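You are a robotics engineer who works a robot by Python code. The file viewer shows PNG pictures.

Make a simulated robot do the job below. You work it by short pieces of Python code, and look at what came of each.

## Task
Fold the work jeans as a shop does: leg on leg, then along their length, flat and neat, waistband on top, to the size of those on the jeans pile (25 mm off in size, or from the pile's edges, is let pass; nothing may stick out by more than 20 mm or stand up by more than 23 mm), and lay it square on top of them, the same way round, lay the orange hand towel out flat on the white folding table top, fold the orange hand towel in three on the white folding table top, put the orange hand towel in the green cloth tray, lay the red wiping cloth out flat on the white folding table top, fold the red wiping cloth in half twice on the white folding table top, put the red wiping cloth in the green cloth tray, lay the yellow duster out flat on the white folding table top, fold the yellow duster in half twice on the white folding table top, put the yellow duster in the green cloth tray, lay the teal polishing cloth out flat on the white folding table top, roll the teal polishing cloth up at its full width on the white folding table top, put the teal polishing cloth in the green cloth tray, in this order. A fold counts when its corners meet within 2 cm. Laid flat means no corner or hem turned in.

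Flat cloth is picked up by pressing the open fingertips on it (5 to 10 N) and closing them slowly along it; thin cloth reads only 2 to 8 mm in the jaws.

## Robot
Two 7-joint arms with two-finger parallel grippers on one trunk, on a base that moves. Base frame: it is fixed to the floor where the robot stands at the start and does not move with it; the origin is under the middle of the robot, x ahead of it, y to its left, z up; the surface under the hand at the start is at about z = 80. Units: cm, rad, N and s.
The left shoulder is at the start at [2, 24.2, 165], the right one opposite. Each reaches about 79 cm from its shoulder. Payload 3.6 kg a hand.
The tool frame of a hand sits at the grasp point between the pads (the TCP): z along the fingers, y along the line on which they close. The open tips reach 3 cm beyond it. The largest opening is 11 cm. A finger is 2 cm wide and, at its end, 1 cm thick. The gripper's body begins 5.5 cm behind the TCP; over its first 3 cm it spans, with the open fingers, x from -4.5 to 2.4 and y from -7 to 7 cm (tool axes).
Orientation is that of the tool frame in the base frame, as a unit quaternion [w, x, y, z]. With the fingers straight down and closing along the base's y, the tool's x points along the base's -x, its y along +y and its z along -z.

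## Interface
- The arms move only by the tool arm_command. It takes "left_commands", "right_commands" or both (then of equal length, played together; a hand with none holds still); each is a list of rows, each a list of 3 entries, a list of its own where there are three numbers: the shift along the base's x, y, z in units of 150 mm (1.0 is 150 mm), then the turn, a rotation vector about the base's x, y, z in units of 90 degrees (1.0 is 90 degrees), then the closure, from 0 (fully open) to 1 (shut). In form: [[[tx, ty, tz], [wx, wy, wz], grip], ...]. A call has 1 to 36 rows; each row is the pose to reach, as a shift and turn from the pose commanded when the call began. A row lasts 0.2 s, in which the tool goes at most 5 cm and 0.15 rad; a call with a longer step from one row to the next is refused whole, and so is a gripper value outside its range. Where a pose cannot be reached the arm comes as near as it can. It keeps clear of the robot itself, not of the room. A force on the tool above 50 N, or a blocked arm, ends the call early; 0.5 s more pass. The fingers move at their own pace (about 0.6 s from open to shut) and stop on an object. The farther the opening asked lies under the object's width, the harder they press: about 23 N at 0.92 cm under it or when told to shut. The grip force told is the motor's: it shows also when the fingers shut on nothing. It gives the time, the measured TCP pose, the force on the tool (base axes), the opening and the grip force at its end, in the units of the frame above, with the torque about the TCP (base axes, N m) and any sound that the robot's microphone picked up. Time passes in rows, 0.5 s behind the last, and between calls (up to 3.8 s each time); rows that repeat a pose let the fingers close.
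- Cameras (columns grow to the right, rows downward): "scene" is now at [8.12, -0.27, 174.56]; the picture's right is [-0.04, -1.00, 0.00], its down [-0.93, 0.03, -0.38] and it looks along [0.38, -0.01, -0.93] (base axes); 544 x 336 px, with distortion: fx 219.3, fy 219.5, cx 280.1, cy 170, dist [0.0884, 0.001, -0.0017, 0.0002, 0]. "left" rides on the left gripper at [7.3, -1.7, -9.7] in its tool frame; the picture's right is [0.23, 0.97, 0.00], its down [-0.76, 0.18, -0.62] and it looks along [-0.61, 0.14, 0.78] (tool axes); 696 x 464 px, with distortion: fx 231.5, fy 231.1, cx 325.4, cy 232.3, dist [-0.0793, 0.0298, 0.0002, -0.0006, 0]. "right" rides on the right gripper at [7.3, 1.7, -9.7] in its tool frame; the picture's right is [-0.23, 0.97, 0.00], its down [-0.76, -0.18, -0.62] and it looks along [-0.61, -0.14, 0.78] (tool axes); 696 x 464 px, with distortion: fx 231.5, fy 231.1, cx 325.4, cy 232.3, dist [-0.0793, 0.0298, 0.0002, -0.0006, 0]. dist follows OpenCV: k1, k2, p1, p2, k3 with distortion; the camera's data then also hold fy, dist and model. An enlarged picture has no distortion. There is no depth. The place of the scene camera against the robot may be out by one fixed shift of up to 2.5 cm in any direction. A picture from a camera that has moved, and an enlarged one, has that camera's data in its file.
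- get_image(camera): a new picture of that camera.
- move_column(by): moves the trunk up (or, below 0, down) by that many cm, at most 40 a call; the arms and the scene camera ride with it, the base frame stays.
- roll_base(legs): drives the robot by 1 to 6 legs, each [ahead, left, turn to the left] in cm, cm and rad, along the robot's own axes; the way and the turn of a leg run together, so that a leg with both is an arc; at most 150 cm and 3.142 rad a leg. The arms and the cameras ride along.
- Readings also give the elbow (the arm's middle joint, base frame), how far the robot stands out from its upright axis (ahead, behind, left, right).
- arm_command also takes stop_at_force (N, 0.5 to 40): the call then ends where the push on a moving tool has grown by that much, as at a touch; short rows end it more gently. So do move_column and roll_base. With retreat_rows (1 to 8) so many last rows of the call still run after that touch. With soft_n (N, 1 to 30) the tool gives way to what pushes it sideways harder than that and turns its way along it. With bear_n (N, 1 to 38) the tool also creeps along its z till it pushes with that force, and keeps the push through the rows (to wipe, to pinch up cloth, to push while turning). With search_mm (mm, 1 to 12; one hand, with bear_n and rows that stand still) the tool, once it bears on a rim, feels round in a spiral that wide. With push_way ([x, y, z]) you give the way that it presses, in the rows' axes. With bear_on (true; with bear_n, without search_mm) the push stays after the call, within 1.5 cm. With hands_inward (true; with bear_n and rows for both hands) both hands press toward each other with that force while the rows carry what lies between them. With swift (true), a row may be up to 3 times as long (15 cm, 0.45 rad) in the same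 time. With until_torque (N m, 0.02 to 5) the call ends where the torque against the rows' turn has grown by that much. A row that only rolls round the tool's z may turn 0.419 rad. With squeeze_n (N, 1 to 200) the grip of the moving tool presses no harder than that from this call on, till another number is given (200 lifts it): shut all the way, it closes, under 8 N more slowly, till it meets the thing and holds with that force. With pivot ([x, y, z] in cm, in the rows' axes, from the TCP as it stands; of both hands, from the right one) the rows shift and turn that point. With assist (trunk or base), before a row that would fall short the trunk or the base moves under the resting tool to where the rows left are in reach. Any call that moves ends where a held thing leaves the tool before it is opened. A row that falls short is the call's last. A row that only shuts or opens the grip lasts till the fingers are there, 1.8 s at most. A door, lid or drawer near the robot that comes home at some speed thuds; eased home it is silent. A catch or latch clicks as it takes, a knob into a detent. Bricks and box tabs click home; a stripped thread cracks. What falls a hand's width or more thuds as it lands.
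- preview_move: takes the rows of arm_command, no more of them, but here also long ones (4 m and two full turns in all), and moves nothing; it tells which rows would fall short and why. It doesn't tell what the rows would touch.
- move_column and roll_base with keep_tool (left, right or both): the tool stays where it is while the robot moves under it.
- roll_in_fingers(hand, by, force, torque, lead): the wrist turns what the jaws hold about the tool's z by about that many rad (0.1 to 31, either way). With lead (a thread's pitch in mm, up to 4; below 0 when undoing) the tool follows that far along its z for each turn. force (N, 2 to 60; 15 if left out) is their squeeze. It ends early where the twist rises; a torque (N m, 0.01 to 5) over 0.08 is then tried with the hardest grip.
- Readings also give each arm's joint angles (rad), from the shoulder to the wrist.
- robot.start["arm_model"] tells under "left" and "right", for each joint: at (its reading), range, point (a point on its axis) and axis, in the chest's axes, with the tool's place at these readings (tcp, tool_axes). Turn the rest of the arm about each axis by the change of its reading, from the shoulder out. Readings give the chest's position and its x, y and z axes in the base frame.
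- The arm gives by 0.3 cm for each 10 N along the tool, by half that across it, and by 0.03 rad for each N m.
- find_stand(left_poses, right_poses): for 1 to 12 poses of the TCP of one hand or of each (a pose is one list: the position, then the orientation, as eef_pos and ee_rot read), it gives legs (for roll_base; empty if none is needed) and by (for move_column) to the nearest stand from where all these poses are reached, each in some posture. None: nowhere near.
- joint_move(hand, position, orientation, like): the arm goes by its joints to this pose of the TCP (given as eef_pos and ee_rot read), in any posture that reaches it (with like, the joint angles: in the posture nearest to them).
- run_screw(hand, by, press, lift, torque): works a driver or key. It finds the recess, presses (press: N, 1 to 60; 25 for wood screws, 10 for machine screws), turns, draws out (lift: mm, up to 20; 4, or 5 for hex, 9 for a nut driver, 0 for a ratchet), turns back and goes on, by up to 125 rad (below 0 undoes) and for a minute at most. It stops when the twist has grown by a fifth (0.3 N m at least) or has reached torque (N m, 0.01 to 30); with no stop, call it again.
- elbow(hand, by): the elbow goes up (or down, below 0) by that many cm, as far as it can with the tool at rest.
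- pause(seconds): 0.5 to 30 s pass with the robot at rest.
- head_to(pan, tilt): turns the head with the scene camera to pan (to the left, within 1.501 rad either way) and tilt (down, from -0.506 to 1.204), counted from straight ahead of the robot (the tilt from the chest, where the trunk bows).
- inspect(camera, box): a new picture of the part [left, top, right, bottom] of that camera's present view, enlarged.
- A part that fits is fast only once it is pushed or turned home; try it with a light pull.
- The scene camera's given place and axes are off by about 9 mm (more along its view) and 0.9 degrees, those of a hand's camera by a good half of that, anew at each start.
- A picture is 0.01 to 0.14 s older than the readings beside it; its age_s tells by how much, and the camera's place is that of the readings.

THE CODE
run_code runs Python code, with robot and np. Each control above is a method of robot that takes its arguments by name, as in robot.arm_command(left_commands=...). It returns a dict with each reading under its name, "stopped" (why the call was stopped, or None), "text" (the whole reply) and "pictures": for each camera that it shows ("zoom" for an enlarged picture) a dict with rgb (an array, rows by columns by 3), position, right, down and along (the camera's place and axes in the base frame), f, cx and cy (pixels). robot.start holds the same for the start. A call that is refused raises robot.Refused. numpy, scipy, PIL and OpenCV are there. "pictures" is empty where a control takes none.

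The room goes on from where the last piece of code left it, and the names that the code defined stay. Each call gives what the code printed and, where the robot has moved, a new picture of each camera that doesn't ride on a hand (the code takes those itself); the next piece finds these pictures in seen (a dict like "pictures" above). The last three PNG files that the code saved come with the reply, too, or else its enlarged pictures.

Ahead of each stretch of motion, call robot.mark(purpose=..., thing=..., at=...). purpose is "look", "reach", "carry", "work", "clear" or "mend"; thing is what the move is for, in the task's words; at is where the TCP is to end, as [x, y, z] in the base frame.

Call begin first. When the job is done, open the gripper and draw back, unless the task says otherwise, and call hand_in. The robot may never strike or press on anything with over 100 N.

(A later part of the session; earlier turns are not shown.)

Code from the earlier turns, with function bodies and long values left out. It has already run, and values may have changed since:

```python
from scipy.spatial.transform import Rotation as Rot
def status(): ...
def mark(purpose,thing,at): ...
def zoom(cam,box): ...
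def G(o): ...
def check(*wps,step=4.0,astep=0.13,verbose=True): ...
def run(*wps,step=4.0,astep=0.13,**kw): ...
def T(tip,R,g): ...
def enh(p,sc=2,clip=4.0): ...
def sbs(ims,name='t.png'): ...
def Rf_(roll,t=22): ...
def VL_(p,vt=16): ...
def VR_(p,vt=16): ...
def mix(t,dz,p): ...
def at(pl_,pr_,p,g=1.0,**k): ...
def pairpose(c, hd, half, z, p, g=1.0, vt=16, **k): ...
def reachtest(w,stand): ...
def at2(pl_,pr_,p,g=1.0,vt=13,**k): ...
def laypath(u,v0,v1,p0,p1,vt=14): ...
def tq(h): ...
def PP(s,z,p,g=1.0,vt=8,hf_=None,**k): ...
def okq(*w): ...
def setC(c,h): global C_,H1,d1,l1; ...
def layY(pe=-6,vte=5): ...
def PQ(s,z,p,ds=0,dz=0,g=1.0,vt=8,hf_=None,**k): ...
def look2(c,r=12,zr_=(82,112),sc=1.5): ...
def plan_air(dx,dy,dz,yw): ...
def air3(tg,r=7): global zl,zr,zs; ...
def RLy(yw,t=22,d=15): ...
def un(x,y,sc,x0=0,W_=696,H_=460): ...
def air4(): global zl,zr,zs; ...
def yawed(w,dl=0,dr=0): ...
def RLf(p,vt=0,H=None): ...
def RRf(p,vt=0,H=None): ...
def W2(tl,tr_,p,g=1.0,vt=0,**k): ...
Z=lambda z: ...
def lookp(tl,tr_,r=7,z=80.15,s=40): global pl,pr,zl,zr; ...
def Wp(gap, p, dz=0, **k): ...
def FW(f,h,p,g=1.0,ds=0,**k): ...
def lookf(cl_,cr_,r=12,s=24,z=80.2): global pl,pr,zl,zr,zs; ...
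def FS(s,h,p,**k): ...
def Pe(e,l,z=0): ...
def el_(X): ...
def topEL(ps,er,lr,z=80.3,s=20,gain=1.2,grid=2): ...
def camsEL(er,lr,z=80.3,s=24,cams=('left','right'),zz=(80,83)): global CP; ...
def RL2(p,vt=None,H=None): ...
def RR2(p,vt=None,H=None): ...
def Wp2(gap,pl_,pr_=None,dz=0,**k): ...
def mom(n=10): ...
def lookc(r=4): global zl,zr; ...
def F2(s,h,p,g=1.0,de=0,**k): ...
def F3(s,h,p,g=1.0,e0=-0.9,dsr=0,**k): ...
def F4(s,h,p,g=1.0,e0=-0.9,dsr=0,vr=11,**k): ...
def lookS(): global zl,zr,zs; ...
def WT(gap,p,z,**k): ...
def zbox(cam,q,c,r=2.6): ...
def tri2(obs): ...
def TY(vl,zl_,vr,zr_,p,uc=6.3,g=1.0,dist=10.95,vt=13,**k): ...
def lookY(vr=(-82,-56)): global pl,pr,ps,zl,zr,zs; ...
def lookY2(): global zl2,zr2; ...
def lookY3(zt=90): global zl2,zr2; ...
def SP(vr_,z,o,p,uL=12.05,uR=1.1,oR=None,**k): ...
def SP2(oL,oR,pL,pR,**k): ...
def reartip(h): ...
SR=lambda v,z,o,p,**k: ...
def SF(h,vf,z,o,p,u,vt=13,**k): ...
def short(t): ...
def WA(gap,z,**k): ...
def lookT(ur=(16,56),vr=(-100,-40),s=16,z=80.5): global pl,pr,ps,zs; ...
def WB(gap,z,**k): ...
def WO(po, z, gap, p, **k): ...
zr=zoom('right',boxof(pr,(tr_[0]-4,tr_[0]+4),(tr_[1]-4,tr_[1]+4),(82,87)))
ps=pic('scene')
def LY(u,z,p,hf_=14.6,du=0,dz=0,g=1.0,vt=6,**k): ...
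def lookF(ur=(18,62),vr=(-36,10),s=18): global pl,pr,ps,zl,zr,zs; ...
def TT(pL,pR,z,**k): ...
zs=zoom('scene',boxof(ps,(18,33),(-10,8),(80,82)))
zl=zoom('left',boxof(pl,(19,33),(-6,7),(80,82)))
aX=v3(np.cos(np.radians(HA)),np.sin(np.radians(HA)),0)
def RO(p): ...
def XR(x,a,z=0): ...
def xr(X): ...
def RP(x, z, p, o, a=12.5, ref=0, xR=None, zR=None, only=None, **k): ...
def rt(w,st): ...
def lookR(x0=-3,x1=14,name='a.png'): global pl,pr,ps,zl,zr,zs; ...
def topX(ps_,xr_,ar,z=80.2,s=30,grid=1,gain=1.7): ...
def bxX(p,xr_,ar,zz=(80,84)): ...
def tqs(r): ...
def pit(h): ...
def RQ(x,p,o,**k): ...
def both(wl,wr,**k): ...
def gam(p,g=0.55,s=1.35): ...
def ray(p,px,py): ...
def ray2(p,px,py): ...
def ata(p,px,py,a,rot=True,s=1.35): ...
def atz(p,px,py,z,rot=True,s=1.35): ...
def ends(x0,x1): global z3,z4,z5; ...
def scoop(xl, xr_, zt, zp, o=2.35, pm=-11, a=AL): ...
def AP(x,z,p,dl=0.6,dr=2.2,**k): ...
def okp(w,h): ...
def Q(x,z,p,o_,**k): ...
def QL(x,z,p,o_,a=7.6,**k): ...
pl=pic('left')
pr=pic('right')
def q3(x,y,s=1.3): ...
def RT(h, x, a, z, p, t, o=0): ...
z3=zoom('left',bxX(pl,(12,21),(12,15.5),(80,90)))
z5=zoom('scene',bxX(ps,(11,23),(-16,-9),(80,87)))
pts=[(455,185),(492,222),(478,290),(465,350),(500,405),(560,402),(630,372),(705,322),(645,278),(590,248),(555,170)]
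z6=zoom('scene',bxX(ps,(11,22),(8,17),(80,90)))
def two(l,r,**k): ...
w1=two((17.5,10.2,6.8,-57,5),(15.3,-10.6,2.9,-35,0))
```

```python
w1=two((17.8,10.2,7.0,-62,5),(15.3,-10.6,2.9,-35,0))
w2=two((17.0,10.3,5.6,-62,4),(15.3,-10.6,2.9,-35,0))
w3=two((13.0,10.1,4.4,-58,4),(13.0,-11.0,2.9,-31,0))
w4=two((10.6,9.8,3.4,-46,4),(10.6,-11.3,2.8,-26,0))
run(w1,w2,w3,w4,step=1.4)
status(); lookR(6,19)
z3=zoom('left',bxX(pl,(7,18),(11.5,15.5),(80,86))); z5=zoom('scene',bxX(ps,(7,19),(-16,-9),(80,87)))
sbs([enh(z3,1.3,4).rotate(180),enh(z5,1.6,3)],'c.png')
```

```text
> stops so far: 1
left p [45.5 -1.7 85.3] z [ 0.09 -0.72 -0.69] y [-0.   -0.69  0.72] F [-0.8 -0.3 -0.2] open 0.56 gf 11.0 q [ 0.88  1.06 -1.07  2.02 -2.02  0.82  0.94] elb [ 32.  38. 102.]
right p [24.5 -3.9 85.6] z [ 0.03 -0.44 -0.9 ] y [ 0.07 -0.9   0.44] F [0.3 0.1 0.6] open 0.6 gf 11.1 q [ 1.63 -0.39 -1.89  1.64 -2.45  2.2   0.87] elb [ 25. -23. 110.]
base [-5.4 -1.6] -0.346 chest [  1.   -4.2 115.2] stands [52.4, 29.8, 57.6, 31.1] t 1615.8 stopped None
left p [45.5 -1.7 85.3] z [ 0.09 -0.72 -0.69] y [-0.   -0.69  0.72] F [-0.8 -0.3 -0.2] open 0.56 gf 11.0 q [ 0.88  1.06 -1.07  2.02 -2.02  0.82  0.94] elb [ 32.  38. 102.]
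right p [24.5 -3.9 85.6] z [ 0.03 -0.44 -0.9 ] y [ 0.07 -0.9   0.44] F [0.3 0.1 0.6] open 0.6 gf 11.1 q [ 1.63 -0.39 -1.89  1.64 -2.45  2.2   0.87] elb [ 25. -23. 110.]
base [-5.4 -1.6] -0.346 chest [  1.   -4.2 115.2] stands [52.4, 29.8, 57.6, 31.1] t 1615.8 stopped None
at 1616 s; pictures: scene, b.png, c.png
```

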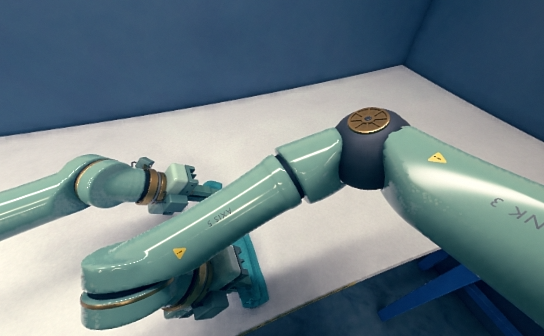

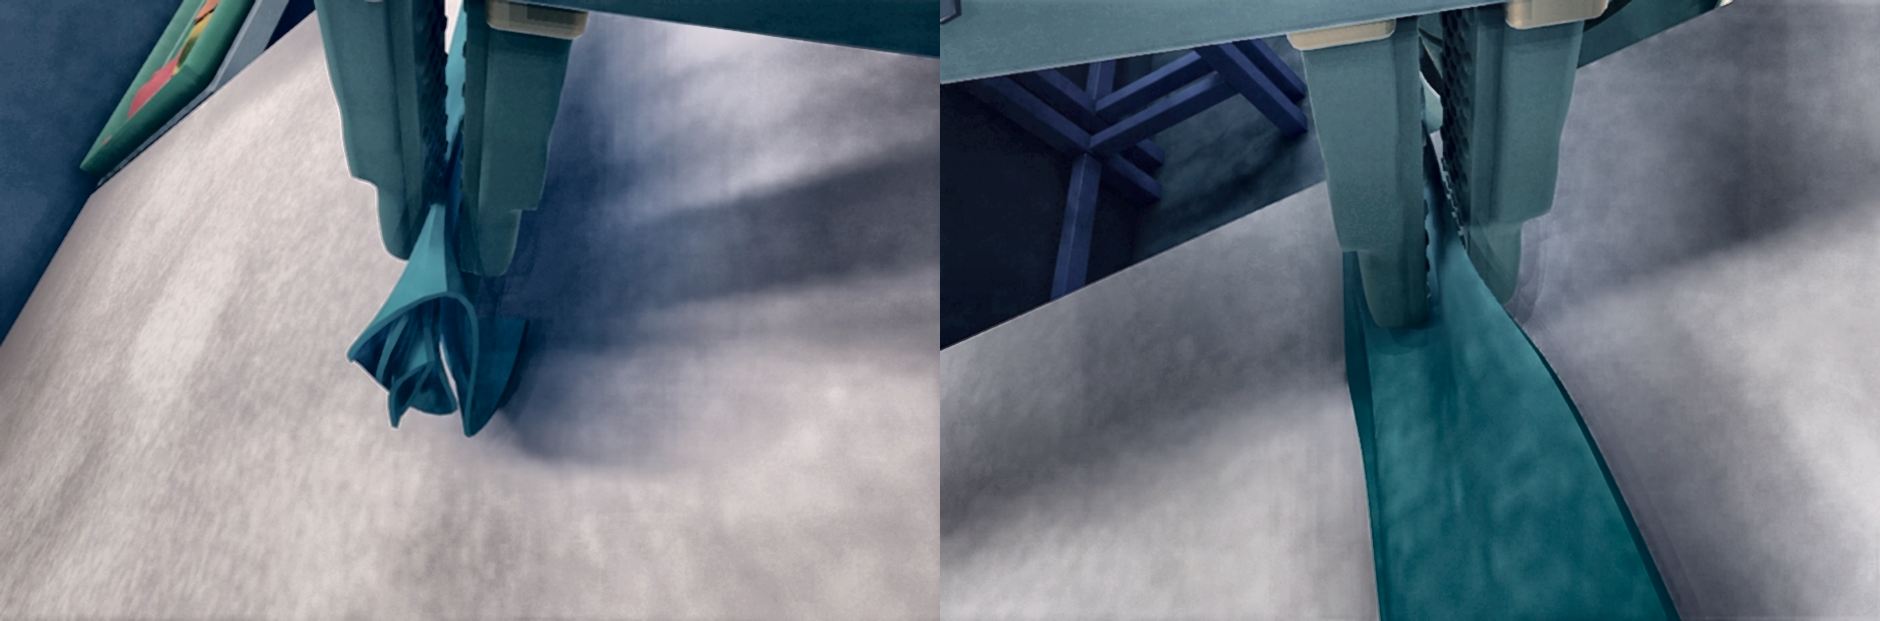

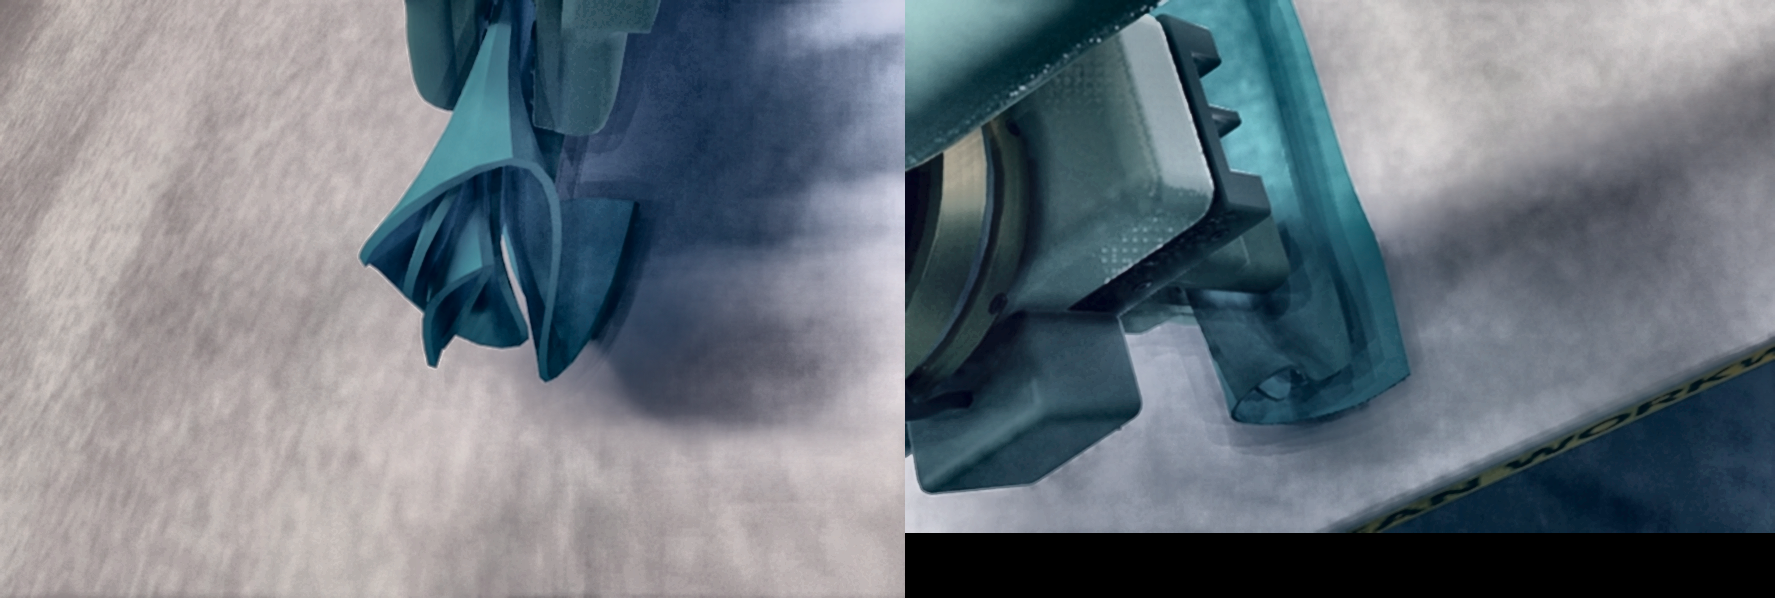

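```python
mark('work','roll the teal polishing cloth up',XR(12,0,85))
w1=two((10.7,9.9,2.5,-22,2),(10.7,-11.2,2.4,-16,0))
w2=two((11.4,9.9,2.1,3,0),(11.4,-11.2,2.1,3,0))
w3=two((12.2,9.9,1.9,22,0),(12.2,-11.2,1.9,22,0))
run(w1,w2,w3,step=1.4,astep=0.12)
status(); lookR(6,19)
z3=zoom('left',bxX(pl,(7,18),(11.5,15.5),(80,86))); z5=zoom('scene',bxX(ps,(7,19),(-16,-9),(80,87)))
sbs([enh(z3,1.3,4).rotate(180),enh(z5,1.6,3)],'c.png')
```

```text
> stops so far: 1
left p [46.2 -6.1 84.7] z [-0.03  0.37 -0.93] y [ 0.07 -0.92 -0.37] F [-2.1 -0.3  0.5] open 0.55 gf 10.6 q [ 1.59  0.32 -1.75  1.44 -2.43  2.12  0.84] elb [ 42.  14. 110.]
right p [25.3 -8.  84.9] z [-0.02  0.37 -0.93] y [ 0.07 -0.93 -0.37] F [0.2 0.3 3.8] open 0.61 gf 11.2 q [ 1.22  0.29 -1.51  2.06 -2.44  1.61  0.81] elb [ 17. -43.  99.]
base [-5.4 -1.6] -0.346 chest [  0.9  -4.1 115.4] stands [60.2, 29.8, 38.2, 36.1] t 1618.5 stopped None
left p [46.2 -6.1 84.7] z [-0.03  0.37 -0.93] y [ 0.07 -0.92 -0.37] F [-2.1 -0.3  0.5] open 0.55 gf 10.6 q [ 1.59  0.32 -1.75  1.44 -2.43  2.12  0.84] elb [ 42.  14. 110.]
right p [25.3 -8.  84.9] z [-0.02  0.37 -0.93] y [ 0.07 -0.93 -0.37] F [0.2 0.3 3.8] open 0.61 gf 11.2 q [ 1.22  0.29 -1.51  2.06 -2.44  1.61  0.81] elb [ 17. -43.  99.]
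base [-5.4 -1.6] -0.346 chest [  0.9  -4.1 115.4] stands [60.2, 29.8, 38.2, 36.1] t 1618.5 stopped None
at 1619 s; pictures: scene, b.png, c.png
```

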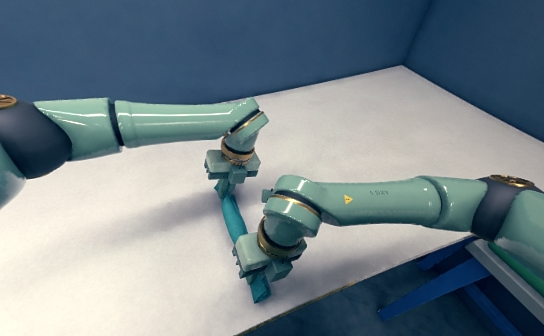

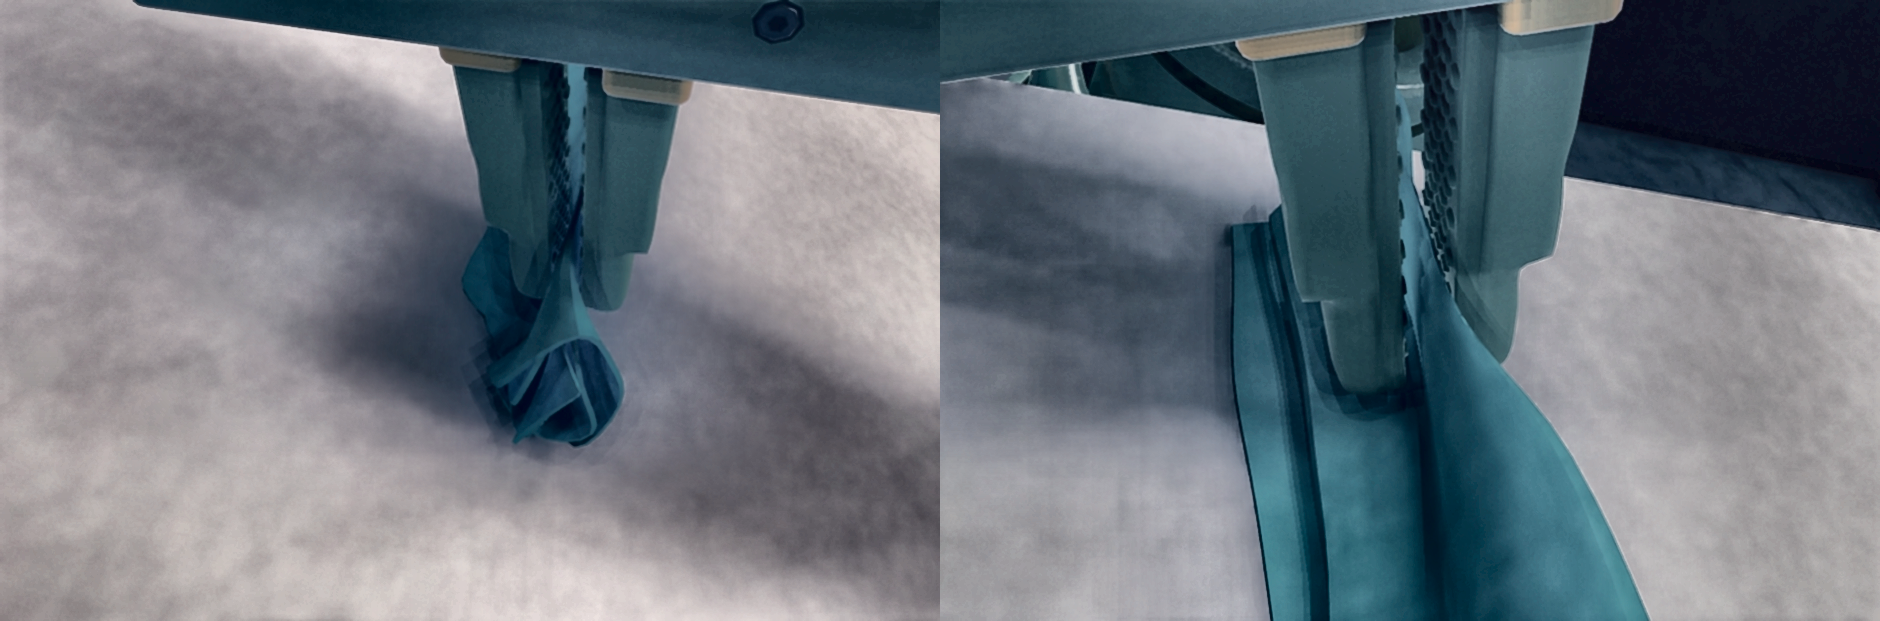

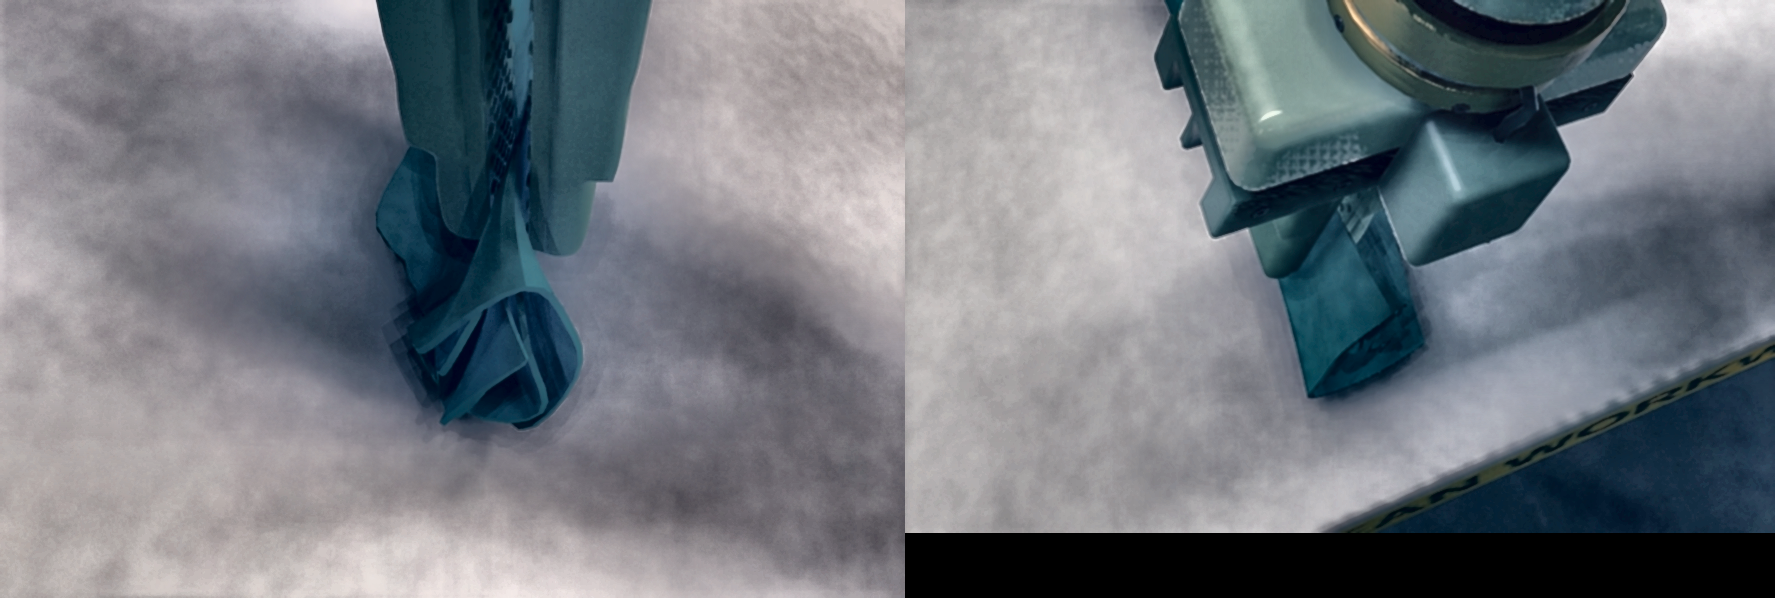

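```python
w1=two((13.3,9.9,1.9,44,0),(13.3,-11.2,1.95,44,0))
run(w1,step=1.4,astep=0.12)
mark('clear','teal polishing cloth',XR(17,0,90))
B_=(9.9,-11.2)
w2=RP(13.5,2.3,44,2.6,a=B_,n=3)
w3=RP(16.2,5.0,42,3.6,a=B_)
w4=RP(16.5,9.0,20,6.5,a=(10.3,-11.2))
run(w2,w3,w4,step=1.6,squeeze_n=200)
status(); lookR(6,19)
z3=zoom('left',bxX(pl,(7,18),(11.5,15.5),(80,84))); z5=zoom('scene',bxX(ps,(7,19),(-16.5,-10),(80,84)))
sbs([enh(z3,1.3,4).rotate(180),enh(z5,1.6,3)],'a.png')
```

```text
> stops so far: 1
left p [46.4 -8.5 84.2] z [-0.05  0.7  -0.71] y [ 0.04 -0.71 -0.7 ] F [-1.4  0.1  1.8] open 0.54 gf 10.6 q [ 1.64 -0.08 -2.09  0.91 -2.36  2.38  0.5 ] elb [ 38.   3. 110.]
right p [25.  -9.9 84.1] z [-0.05  0.7  -0.72] y [ 0.05 -0.71 -0.7 ] F [ 1.4 -0.1  5.4] open 0.61 gf 11.5 q [ 0.96  0.51 -1.31  2.05 -2.14  1.28  0.53] elb [ 10. -47.  95.]
base [-5.4 -1.6] -0.346 chest [  0.9  -4.1 115.4] stands [62.7, 29.8, 30.1, 43.5] t 1619.9 stopped None
  > stops so far: 1
left p [ 46.9 -10.4  91.8] z [-0.03  0.33 -0.94] y [ 0.07 -0.94 -0.34] F [ 0.1 -1.  -0.5] open 6.5 gf 0.0 q [ 1.74  0.23 -1.72  1.36 -2.33  2.19  0.78] elb [ 42.  12. 114.]
right p [ 25.4 -11.9  91.6] z [-0.03  0.34 -0.94] y [ 0.06 -0.94 -0.34] F [-0.2  0.7 -0.2] open 6.51 gf 0.0 q [ 1.39  0.39 -1.41  2.17 -2.28  1.73  0.79] elb [ 18. -46. 105.]
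base [-5.4 -1.6] -0.348 chest [  1.   -4.1 115.4] stands [61.9, 29.8, 35.4, 39.3] t 1622.2 stopped None
left p [ 46.9 -10.4  91.8] z [-0.03  0.33 -0.94] y [ 0.07 -0.94 -0.34] F [ 0.1 -1.  -0.5] open 6.5 gf 0.0 q [ 1.74  0.23 -1.72  1.36 -2.33  2.19  0.78] elb [ 42.  12. 114.]
right p [ 25.4 -11.9  91.6] z [-0.03  0.34 -0.94] y [ 0.06 -0.94 -0.34] F [-0.2  0.7 -0.2] open 6.51 gf 0.0 q [ 1.39  0.39 -1.41  2.17 -2.28  1.73  0.79] elb [ 18. -46. 105.]
base [-5.4 -1.6] -0.348 chest [  1.   -4.1 115.4] stands [61.9, 29.8, 35.4, 39.3] t 1622.2 stopped None
at 1622 s; pictures: scene, b.png, c.png, a.png
```

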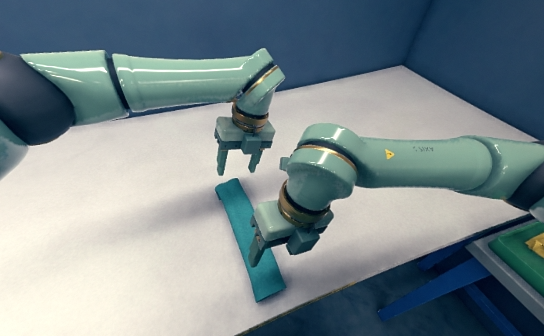

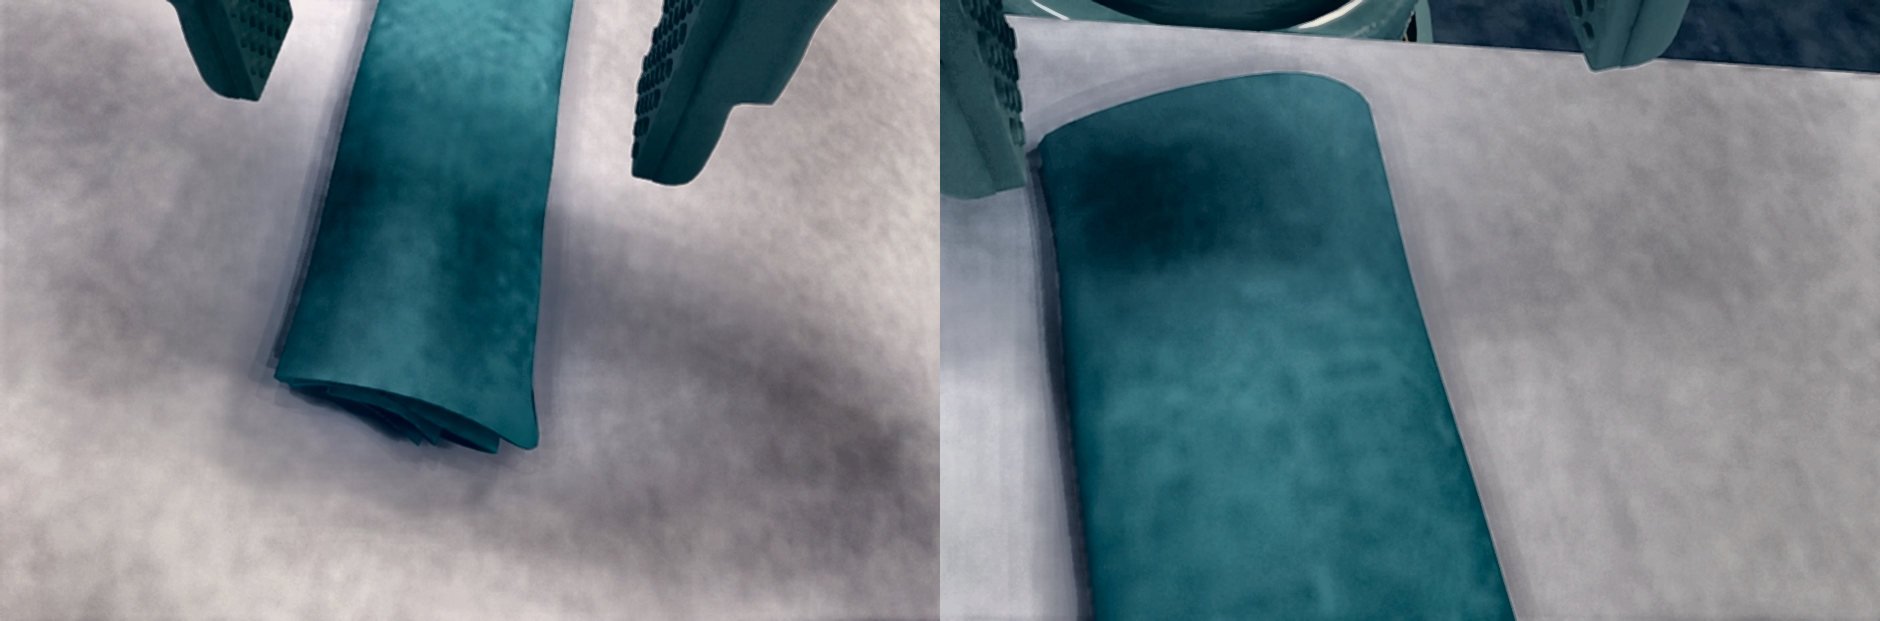

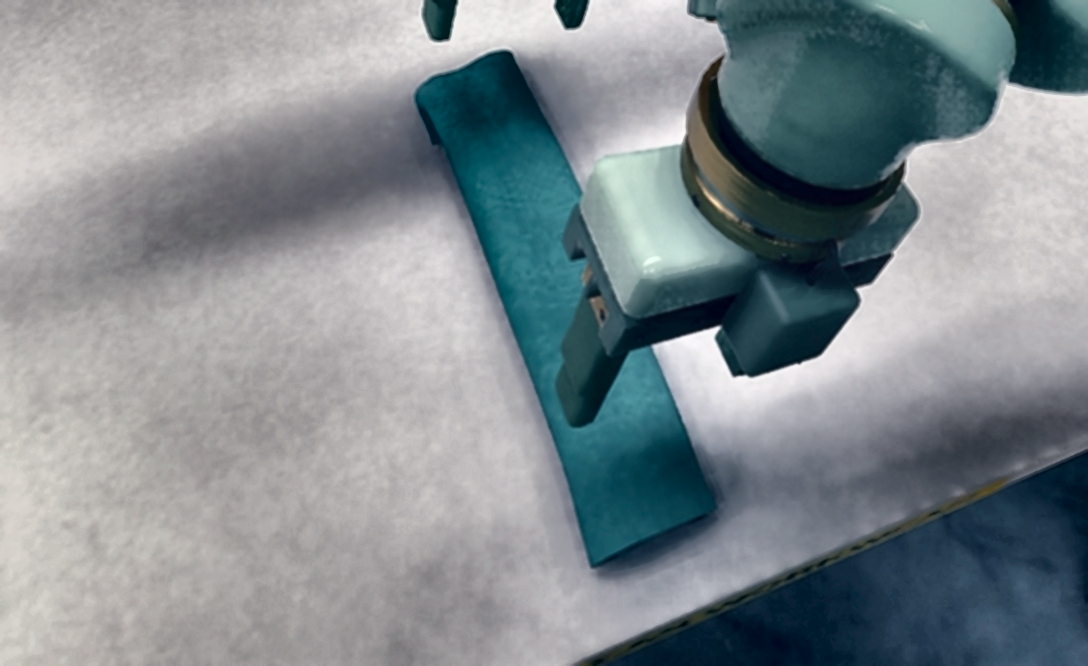

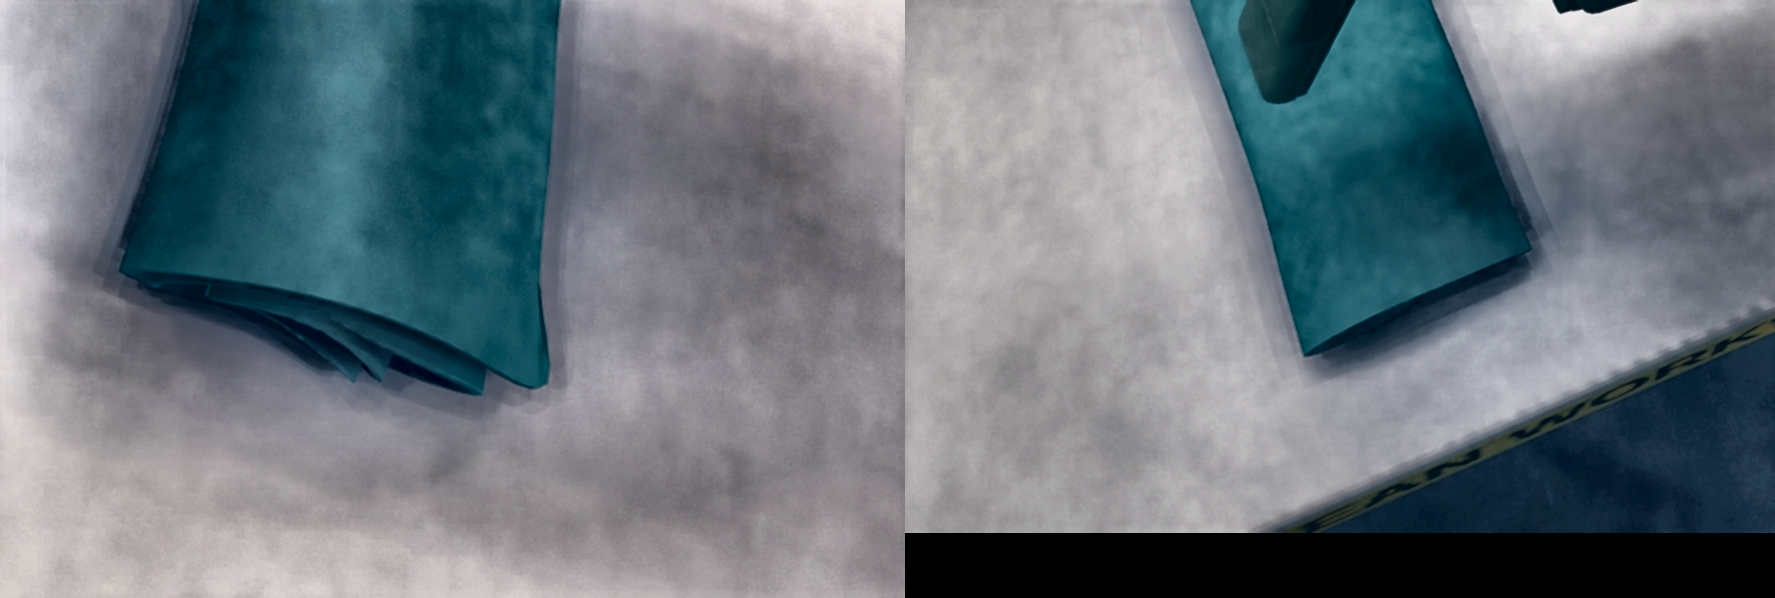

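```python
sbs([topX([ps,zs],(6,20),(-17,17),z=81.0,s=25),topX([pl,zl,z3],(6,20),(-17,17),z=81.0,s=25),topX([pr,zr],(6,20),(-17,17),z=81.0,s=25)],'c.png')
z5=zoom('scene',bxX(ps,(9,17),(-16.5,-14),(80,83))); z7=zoom('scene',bxX(ps,(9,17),(8,15),(80,83)))
sbs([enh(z5,1.6,6),enh(z7,1.6,5)],'b.png')
print(xr(ps['position']),xr(pl['position']),xr(pr['position']))
```

```text
[ 11.36 -24.4   48.28] [19.2  17.73 21.21] [22.81 -3.26 20.92]
at 1622 s; pictures: c.png, b.png
```

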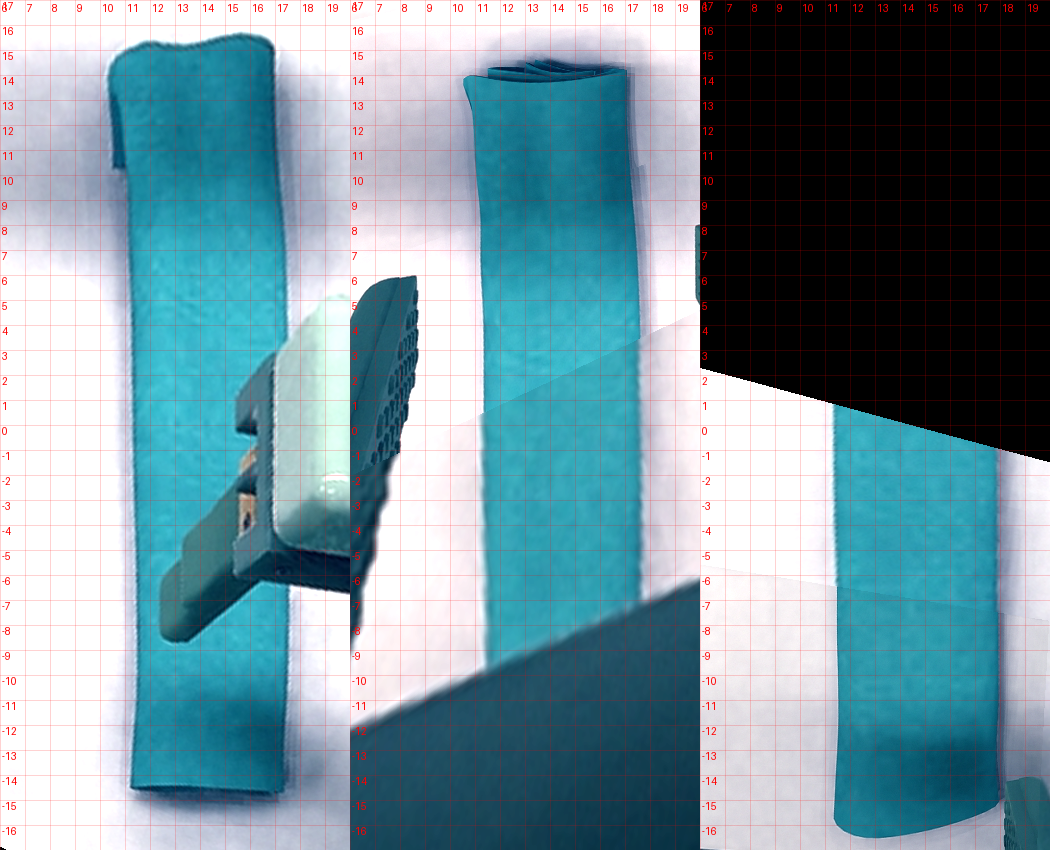

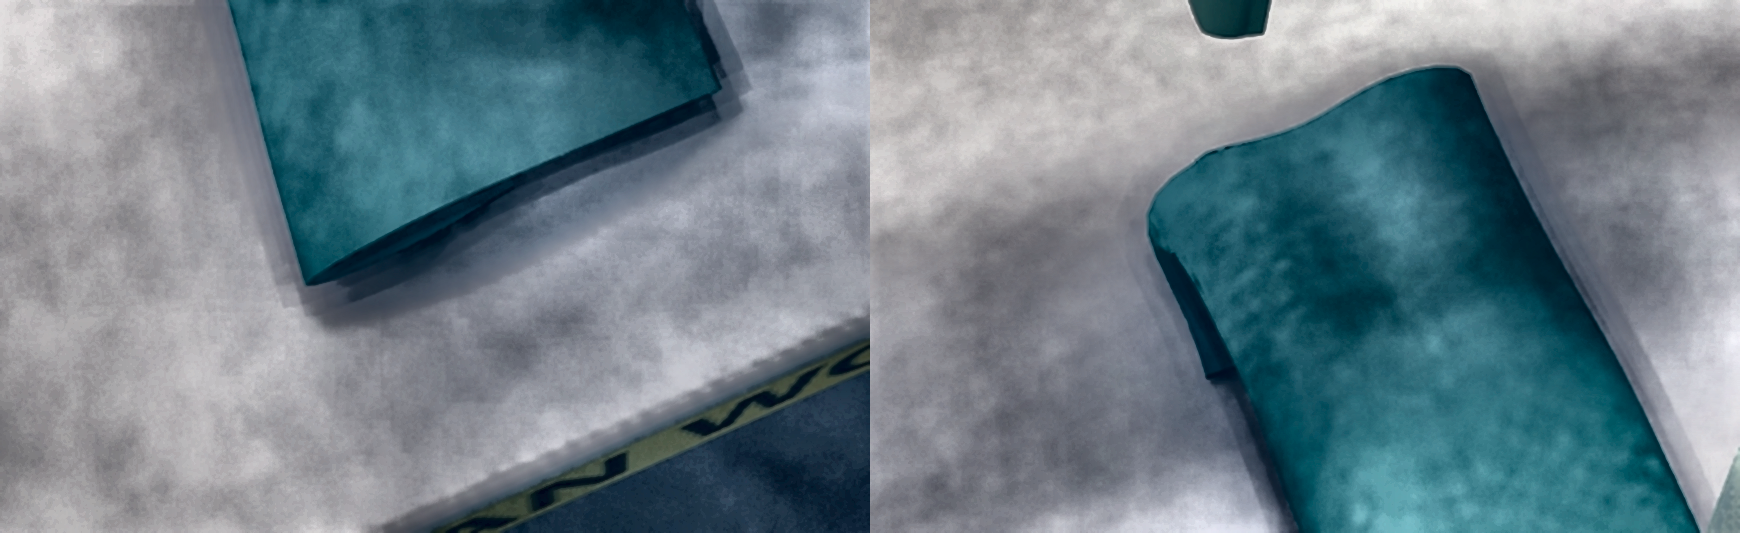

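```python
mark('work','roll the teal polishing cloth up',XR(14.2,0,83.5))
B_=(9.3,-10.9)
w1=RP(14.3,4.0,4,8.2,a=B_)
w2=RP(14.2,0.3,0,8.2,a=B_,xR=14.4)
run(w1,w2,step=2.0)
w3=RP(14.2,0.3,0,6.0,a=B_,xR=14.4,n=2)
w4=RP(14.4,0.7,0,3.6,a=B_,xR=14.6,n=3)
w5=RP(14.6,1.2,0,1.7,a=B_,xR=14.8,n=3)
run(w3,w4,w5)
status(); lookR(8,21)
z3=zoom('left',bxX(pl,(9,20),(11.5,15.5),(80,85))); z5=zoom('scene',bxX(ps,(9,21),(-16.5,-10),(80,85)))
sbs([enh(z3,1.3,4).rotate(180),enh(z5,1.6,3)],'a.png')
```

```text
> stops so far: 1
left p [45.5 -7.3 83.3] z [ 0. -0. -1.] y [ 0.07 -1.    0.  ] F [-0.  -0.4 -0.5] open 8.19 gf 0.0 q [ 1.42  0.53 -1.53  1.68 -2.43  1.78  1.03] elb [ 41.  21. 106.]
right p [25.5 -8.8 83.5] z [-0.01  0.   -1.  ] y [ 0.07 -1.   -0.  ] F [-0.6 -0.3 -0.4] open 8.23 gf 0.1 q [ 1.44  0.09 -1.73  1.96 -2.51  1.84  0.9 ] elb [ 22. -38. 105.]
base [-5.4 -1.6] -0.346 chest [  0.9  -4.1 115.4] stands [58.0, 29.8, 43.7, 30.6] t 1623.7 stopped None
  > stops so far: 1
left p [45.7 -7.7 84.3] z [ 0.  0. -1.] y [ 0.07 -1.    0.  ] F [-0.4 -0.4 -0.6] open 1.69 gf 1.6 q [ 1.44  0.52 -1.52  1.67 -2.41  1.8   1.02] elb [ 41.  21. 107.]
right p [25.6 -9.2 83.8] z [ 0. -0. -1.] y [ 0.07 -1.    0.  ] F [ 0.1 -0.5 -1.2] open 1.98 gf 7.0 q [ 1.45  0.1  -1.73  1.98 -2.5   1.84  0.9 ] elb [ 22. -38. 105.]
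base [-5.4 -1.6] -0.346 chest [  0.9  -4.1 115.4] stands [58.3, 29.8, 43.5, 30.8] t 1625.5 stopped None
left p [45.7 -7.7 84.3] z [ 0.  0. -1.] y [ 0.07 -1.    0.  ] F [-0.4 -0.4 -0.6] open 1.69 gf 1.6 q [ 1.44  0.52 -1.52  1.67 -2.41  1.8   1.02] elb [ 41.  21. 107.]
right p [25.6 -9.2 83.8] z [ 0. -0. -1.] y [ 0.07 -1.    0.  ] F [ 0.1 -0.5 -1.2] open 1.98 gf 7.0 q [ 1.45  0.1  -1.73  1.98 -2.5   1.84  0.9 ] elb [ 22. -38. 105.]
base [-5.4 -1.6] -0.346 chest [  0.9  -4.1 115.4] stands [58.3, 29.8, 43.5, 30.8] t 1625.5 stopped None
at 1626 s; pictures: scene, b.png, c.png, a.png
```

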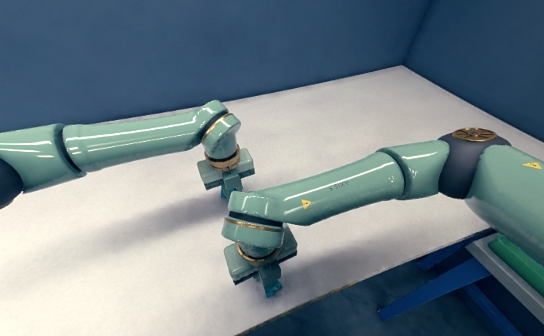

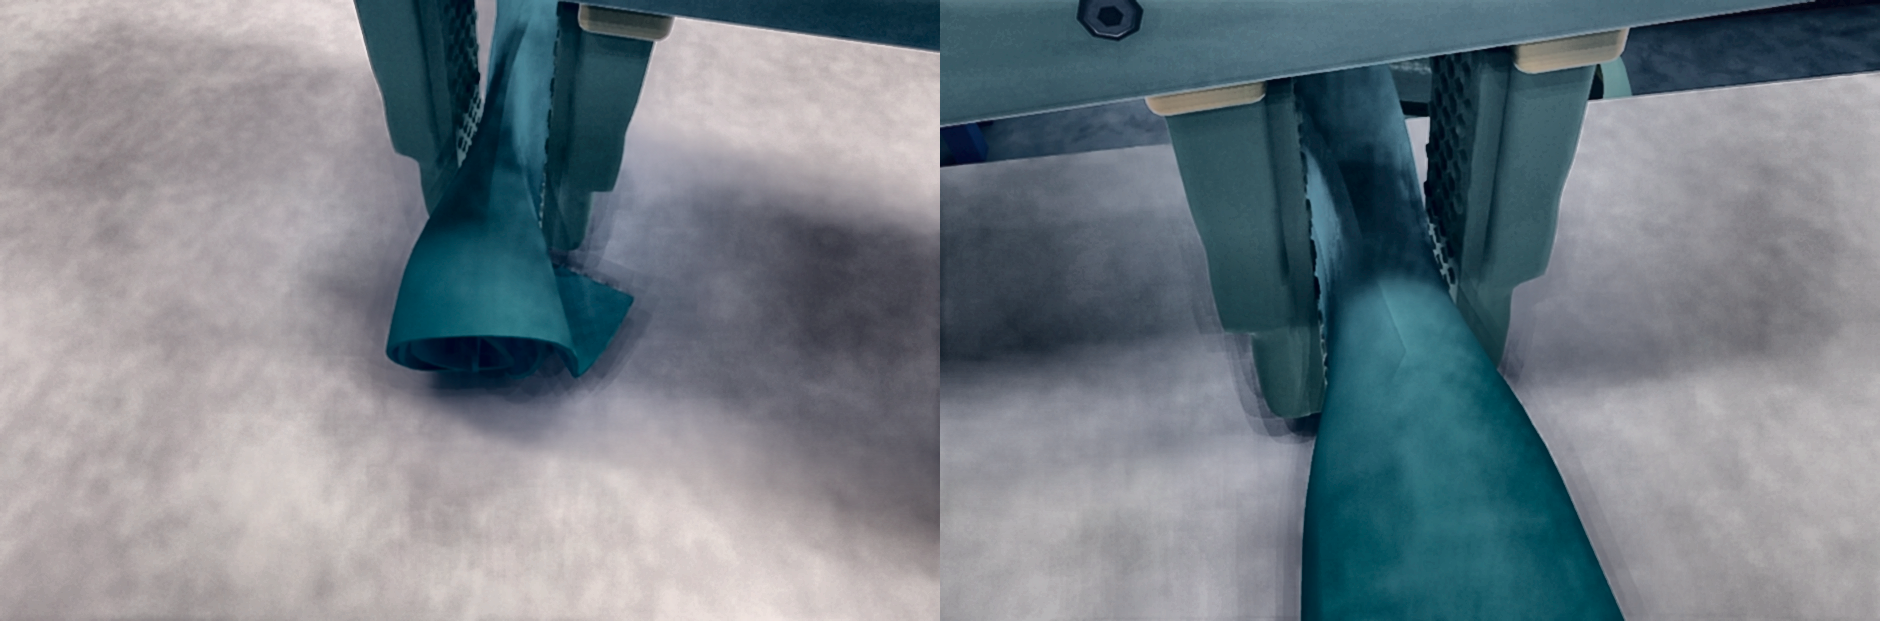

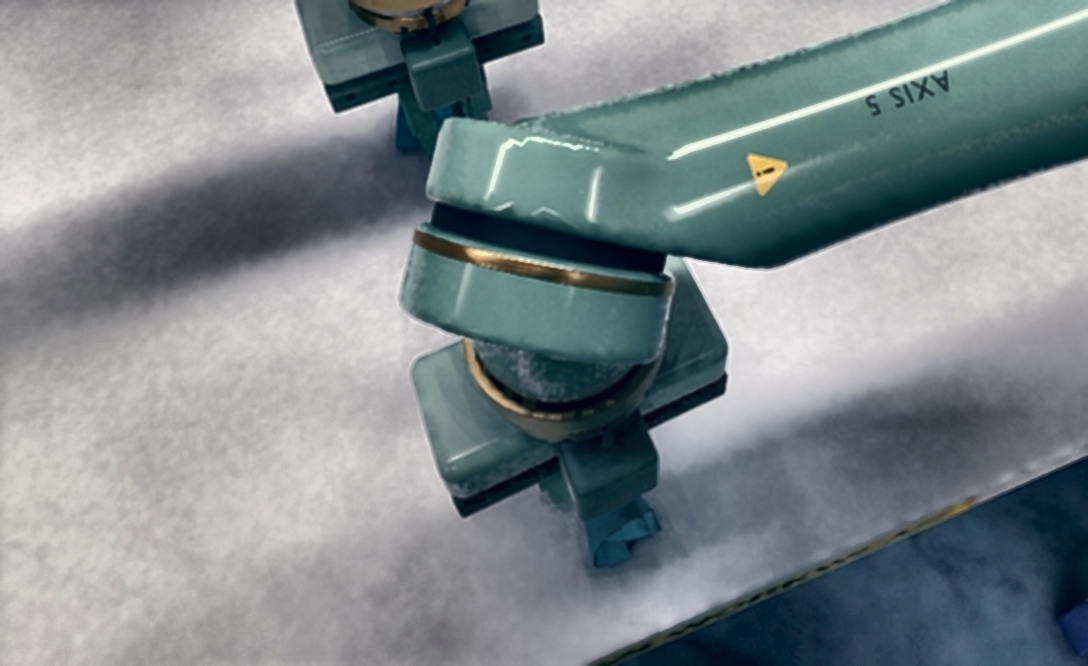

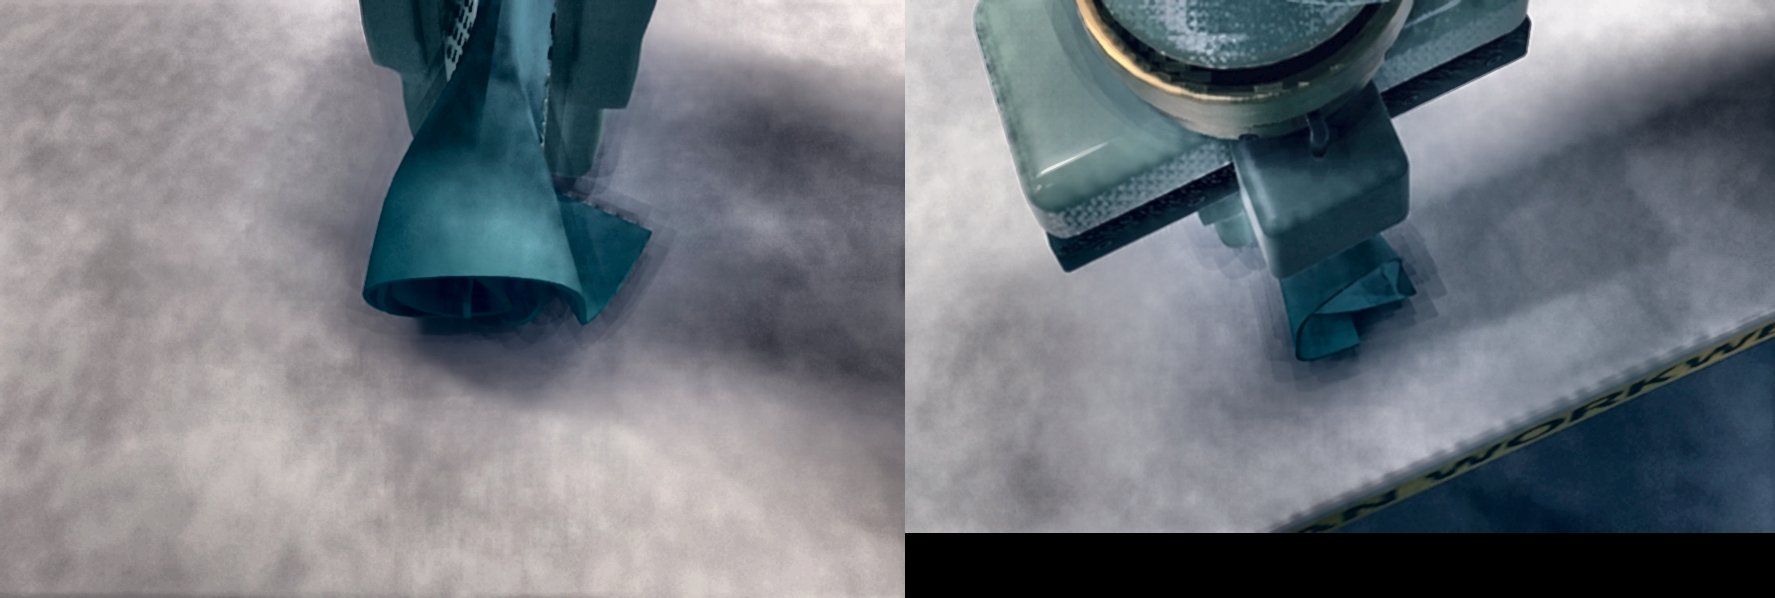

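```python
w1=RP(14.6,1.1,0,3.4,a=B_,xR=14.8,n=4)
w2=RP(14.6,1.1,0,7.4,a=B_,xR=14.8,n=4)
w3=RP(14.6,4.6,0,7.6,a=B_,xR=14.8)
run(w1,w2,w3,step=2.0)
status(); lookR(8,21)
z3=zoom('left',bxX(pl,(9,20),(11.5,15.5),(80,85))); z5=zoom('scene',bxX(ps,(9,21),(-16.5,-10),(80,85)))
sbs([enh(z3,1.3,4).rotate(180),enh(z5,1.6,3)],'a.png')
sbs([topX([ps,zs],(6,22),(-17,17),z=81.2,s=25),topX([pl,zl,z3],(6,22),(-17,17),z=81.2,s=25),topX([pr,zr],(6,22),(-17,17),z=81.2,s=25)],'c.png')
```

```text
> stops so far: 1
left p [45.7 -7.5 87.6] z [-0.  0. -1.] y [ 0.07 -1.   -0.  ] F [-0.9  0.5  0.4] open 7.59 gf 0.1 q [ 1.5   0.53 -1.51  1.71 -2.38  1.86  1.01] elb [ 41.  21. 108.]
right p [25.4 -9.3 87.9] z [-0.  0. -1.] y [ 0.07 -1.   -0.  ] F [ 0.3 -0.9 -0.1] open 7.59 gf 0.0 q [ 1.52  0.1  -1.66  2.03 -2.44  1.9   0.9 ] elb [ 23. -38. 108.]
base [-5.4 -1.6] -0.346 chest [  0.9  -4.1 115.4] stands [58.3, 29.8, 43.9, 30.8] t 1628.2 stopped None
left p [45.7 -7.5 87.6] z [-0.  0. -1.] y [ 0.07 -1.   -0.  ] F [-0.9  0.5  0.4] open 7.59 gf 0.1 q [ 1.5   0.53 -1.51  1.71 -2.38  1.86  1.01] elb [ 41.  21. 108.]
right p [25.4 -9.3 87.9] z [-0.  0. -1.] y [ 0.07 -1.   -0.  ] F [ 0.3 -0.9 -0.1] open 7.59 gf 0.0 q [ 1.52  0.1  -1.66  2.03 -2.44  1.9   0.9 ] elb [ 23. -38. 108.]
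base [-5.4 -1.6] -0.346 chest [  0.9  -4.1 115.4] stands [58.3, 29.8, 43.9, 30.8] t 1628.2 stopped None
at 1628 s; pictures: scene, b.png, a.png, c.png
```

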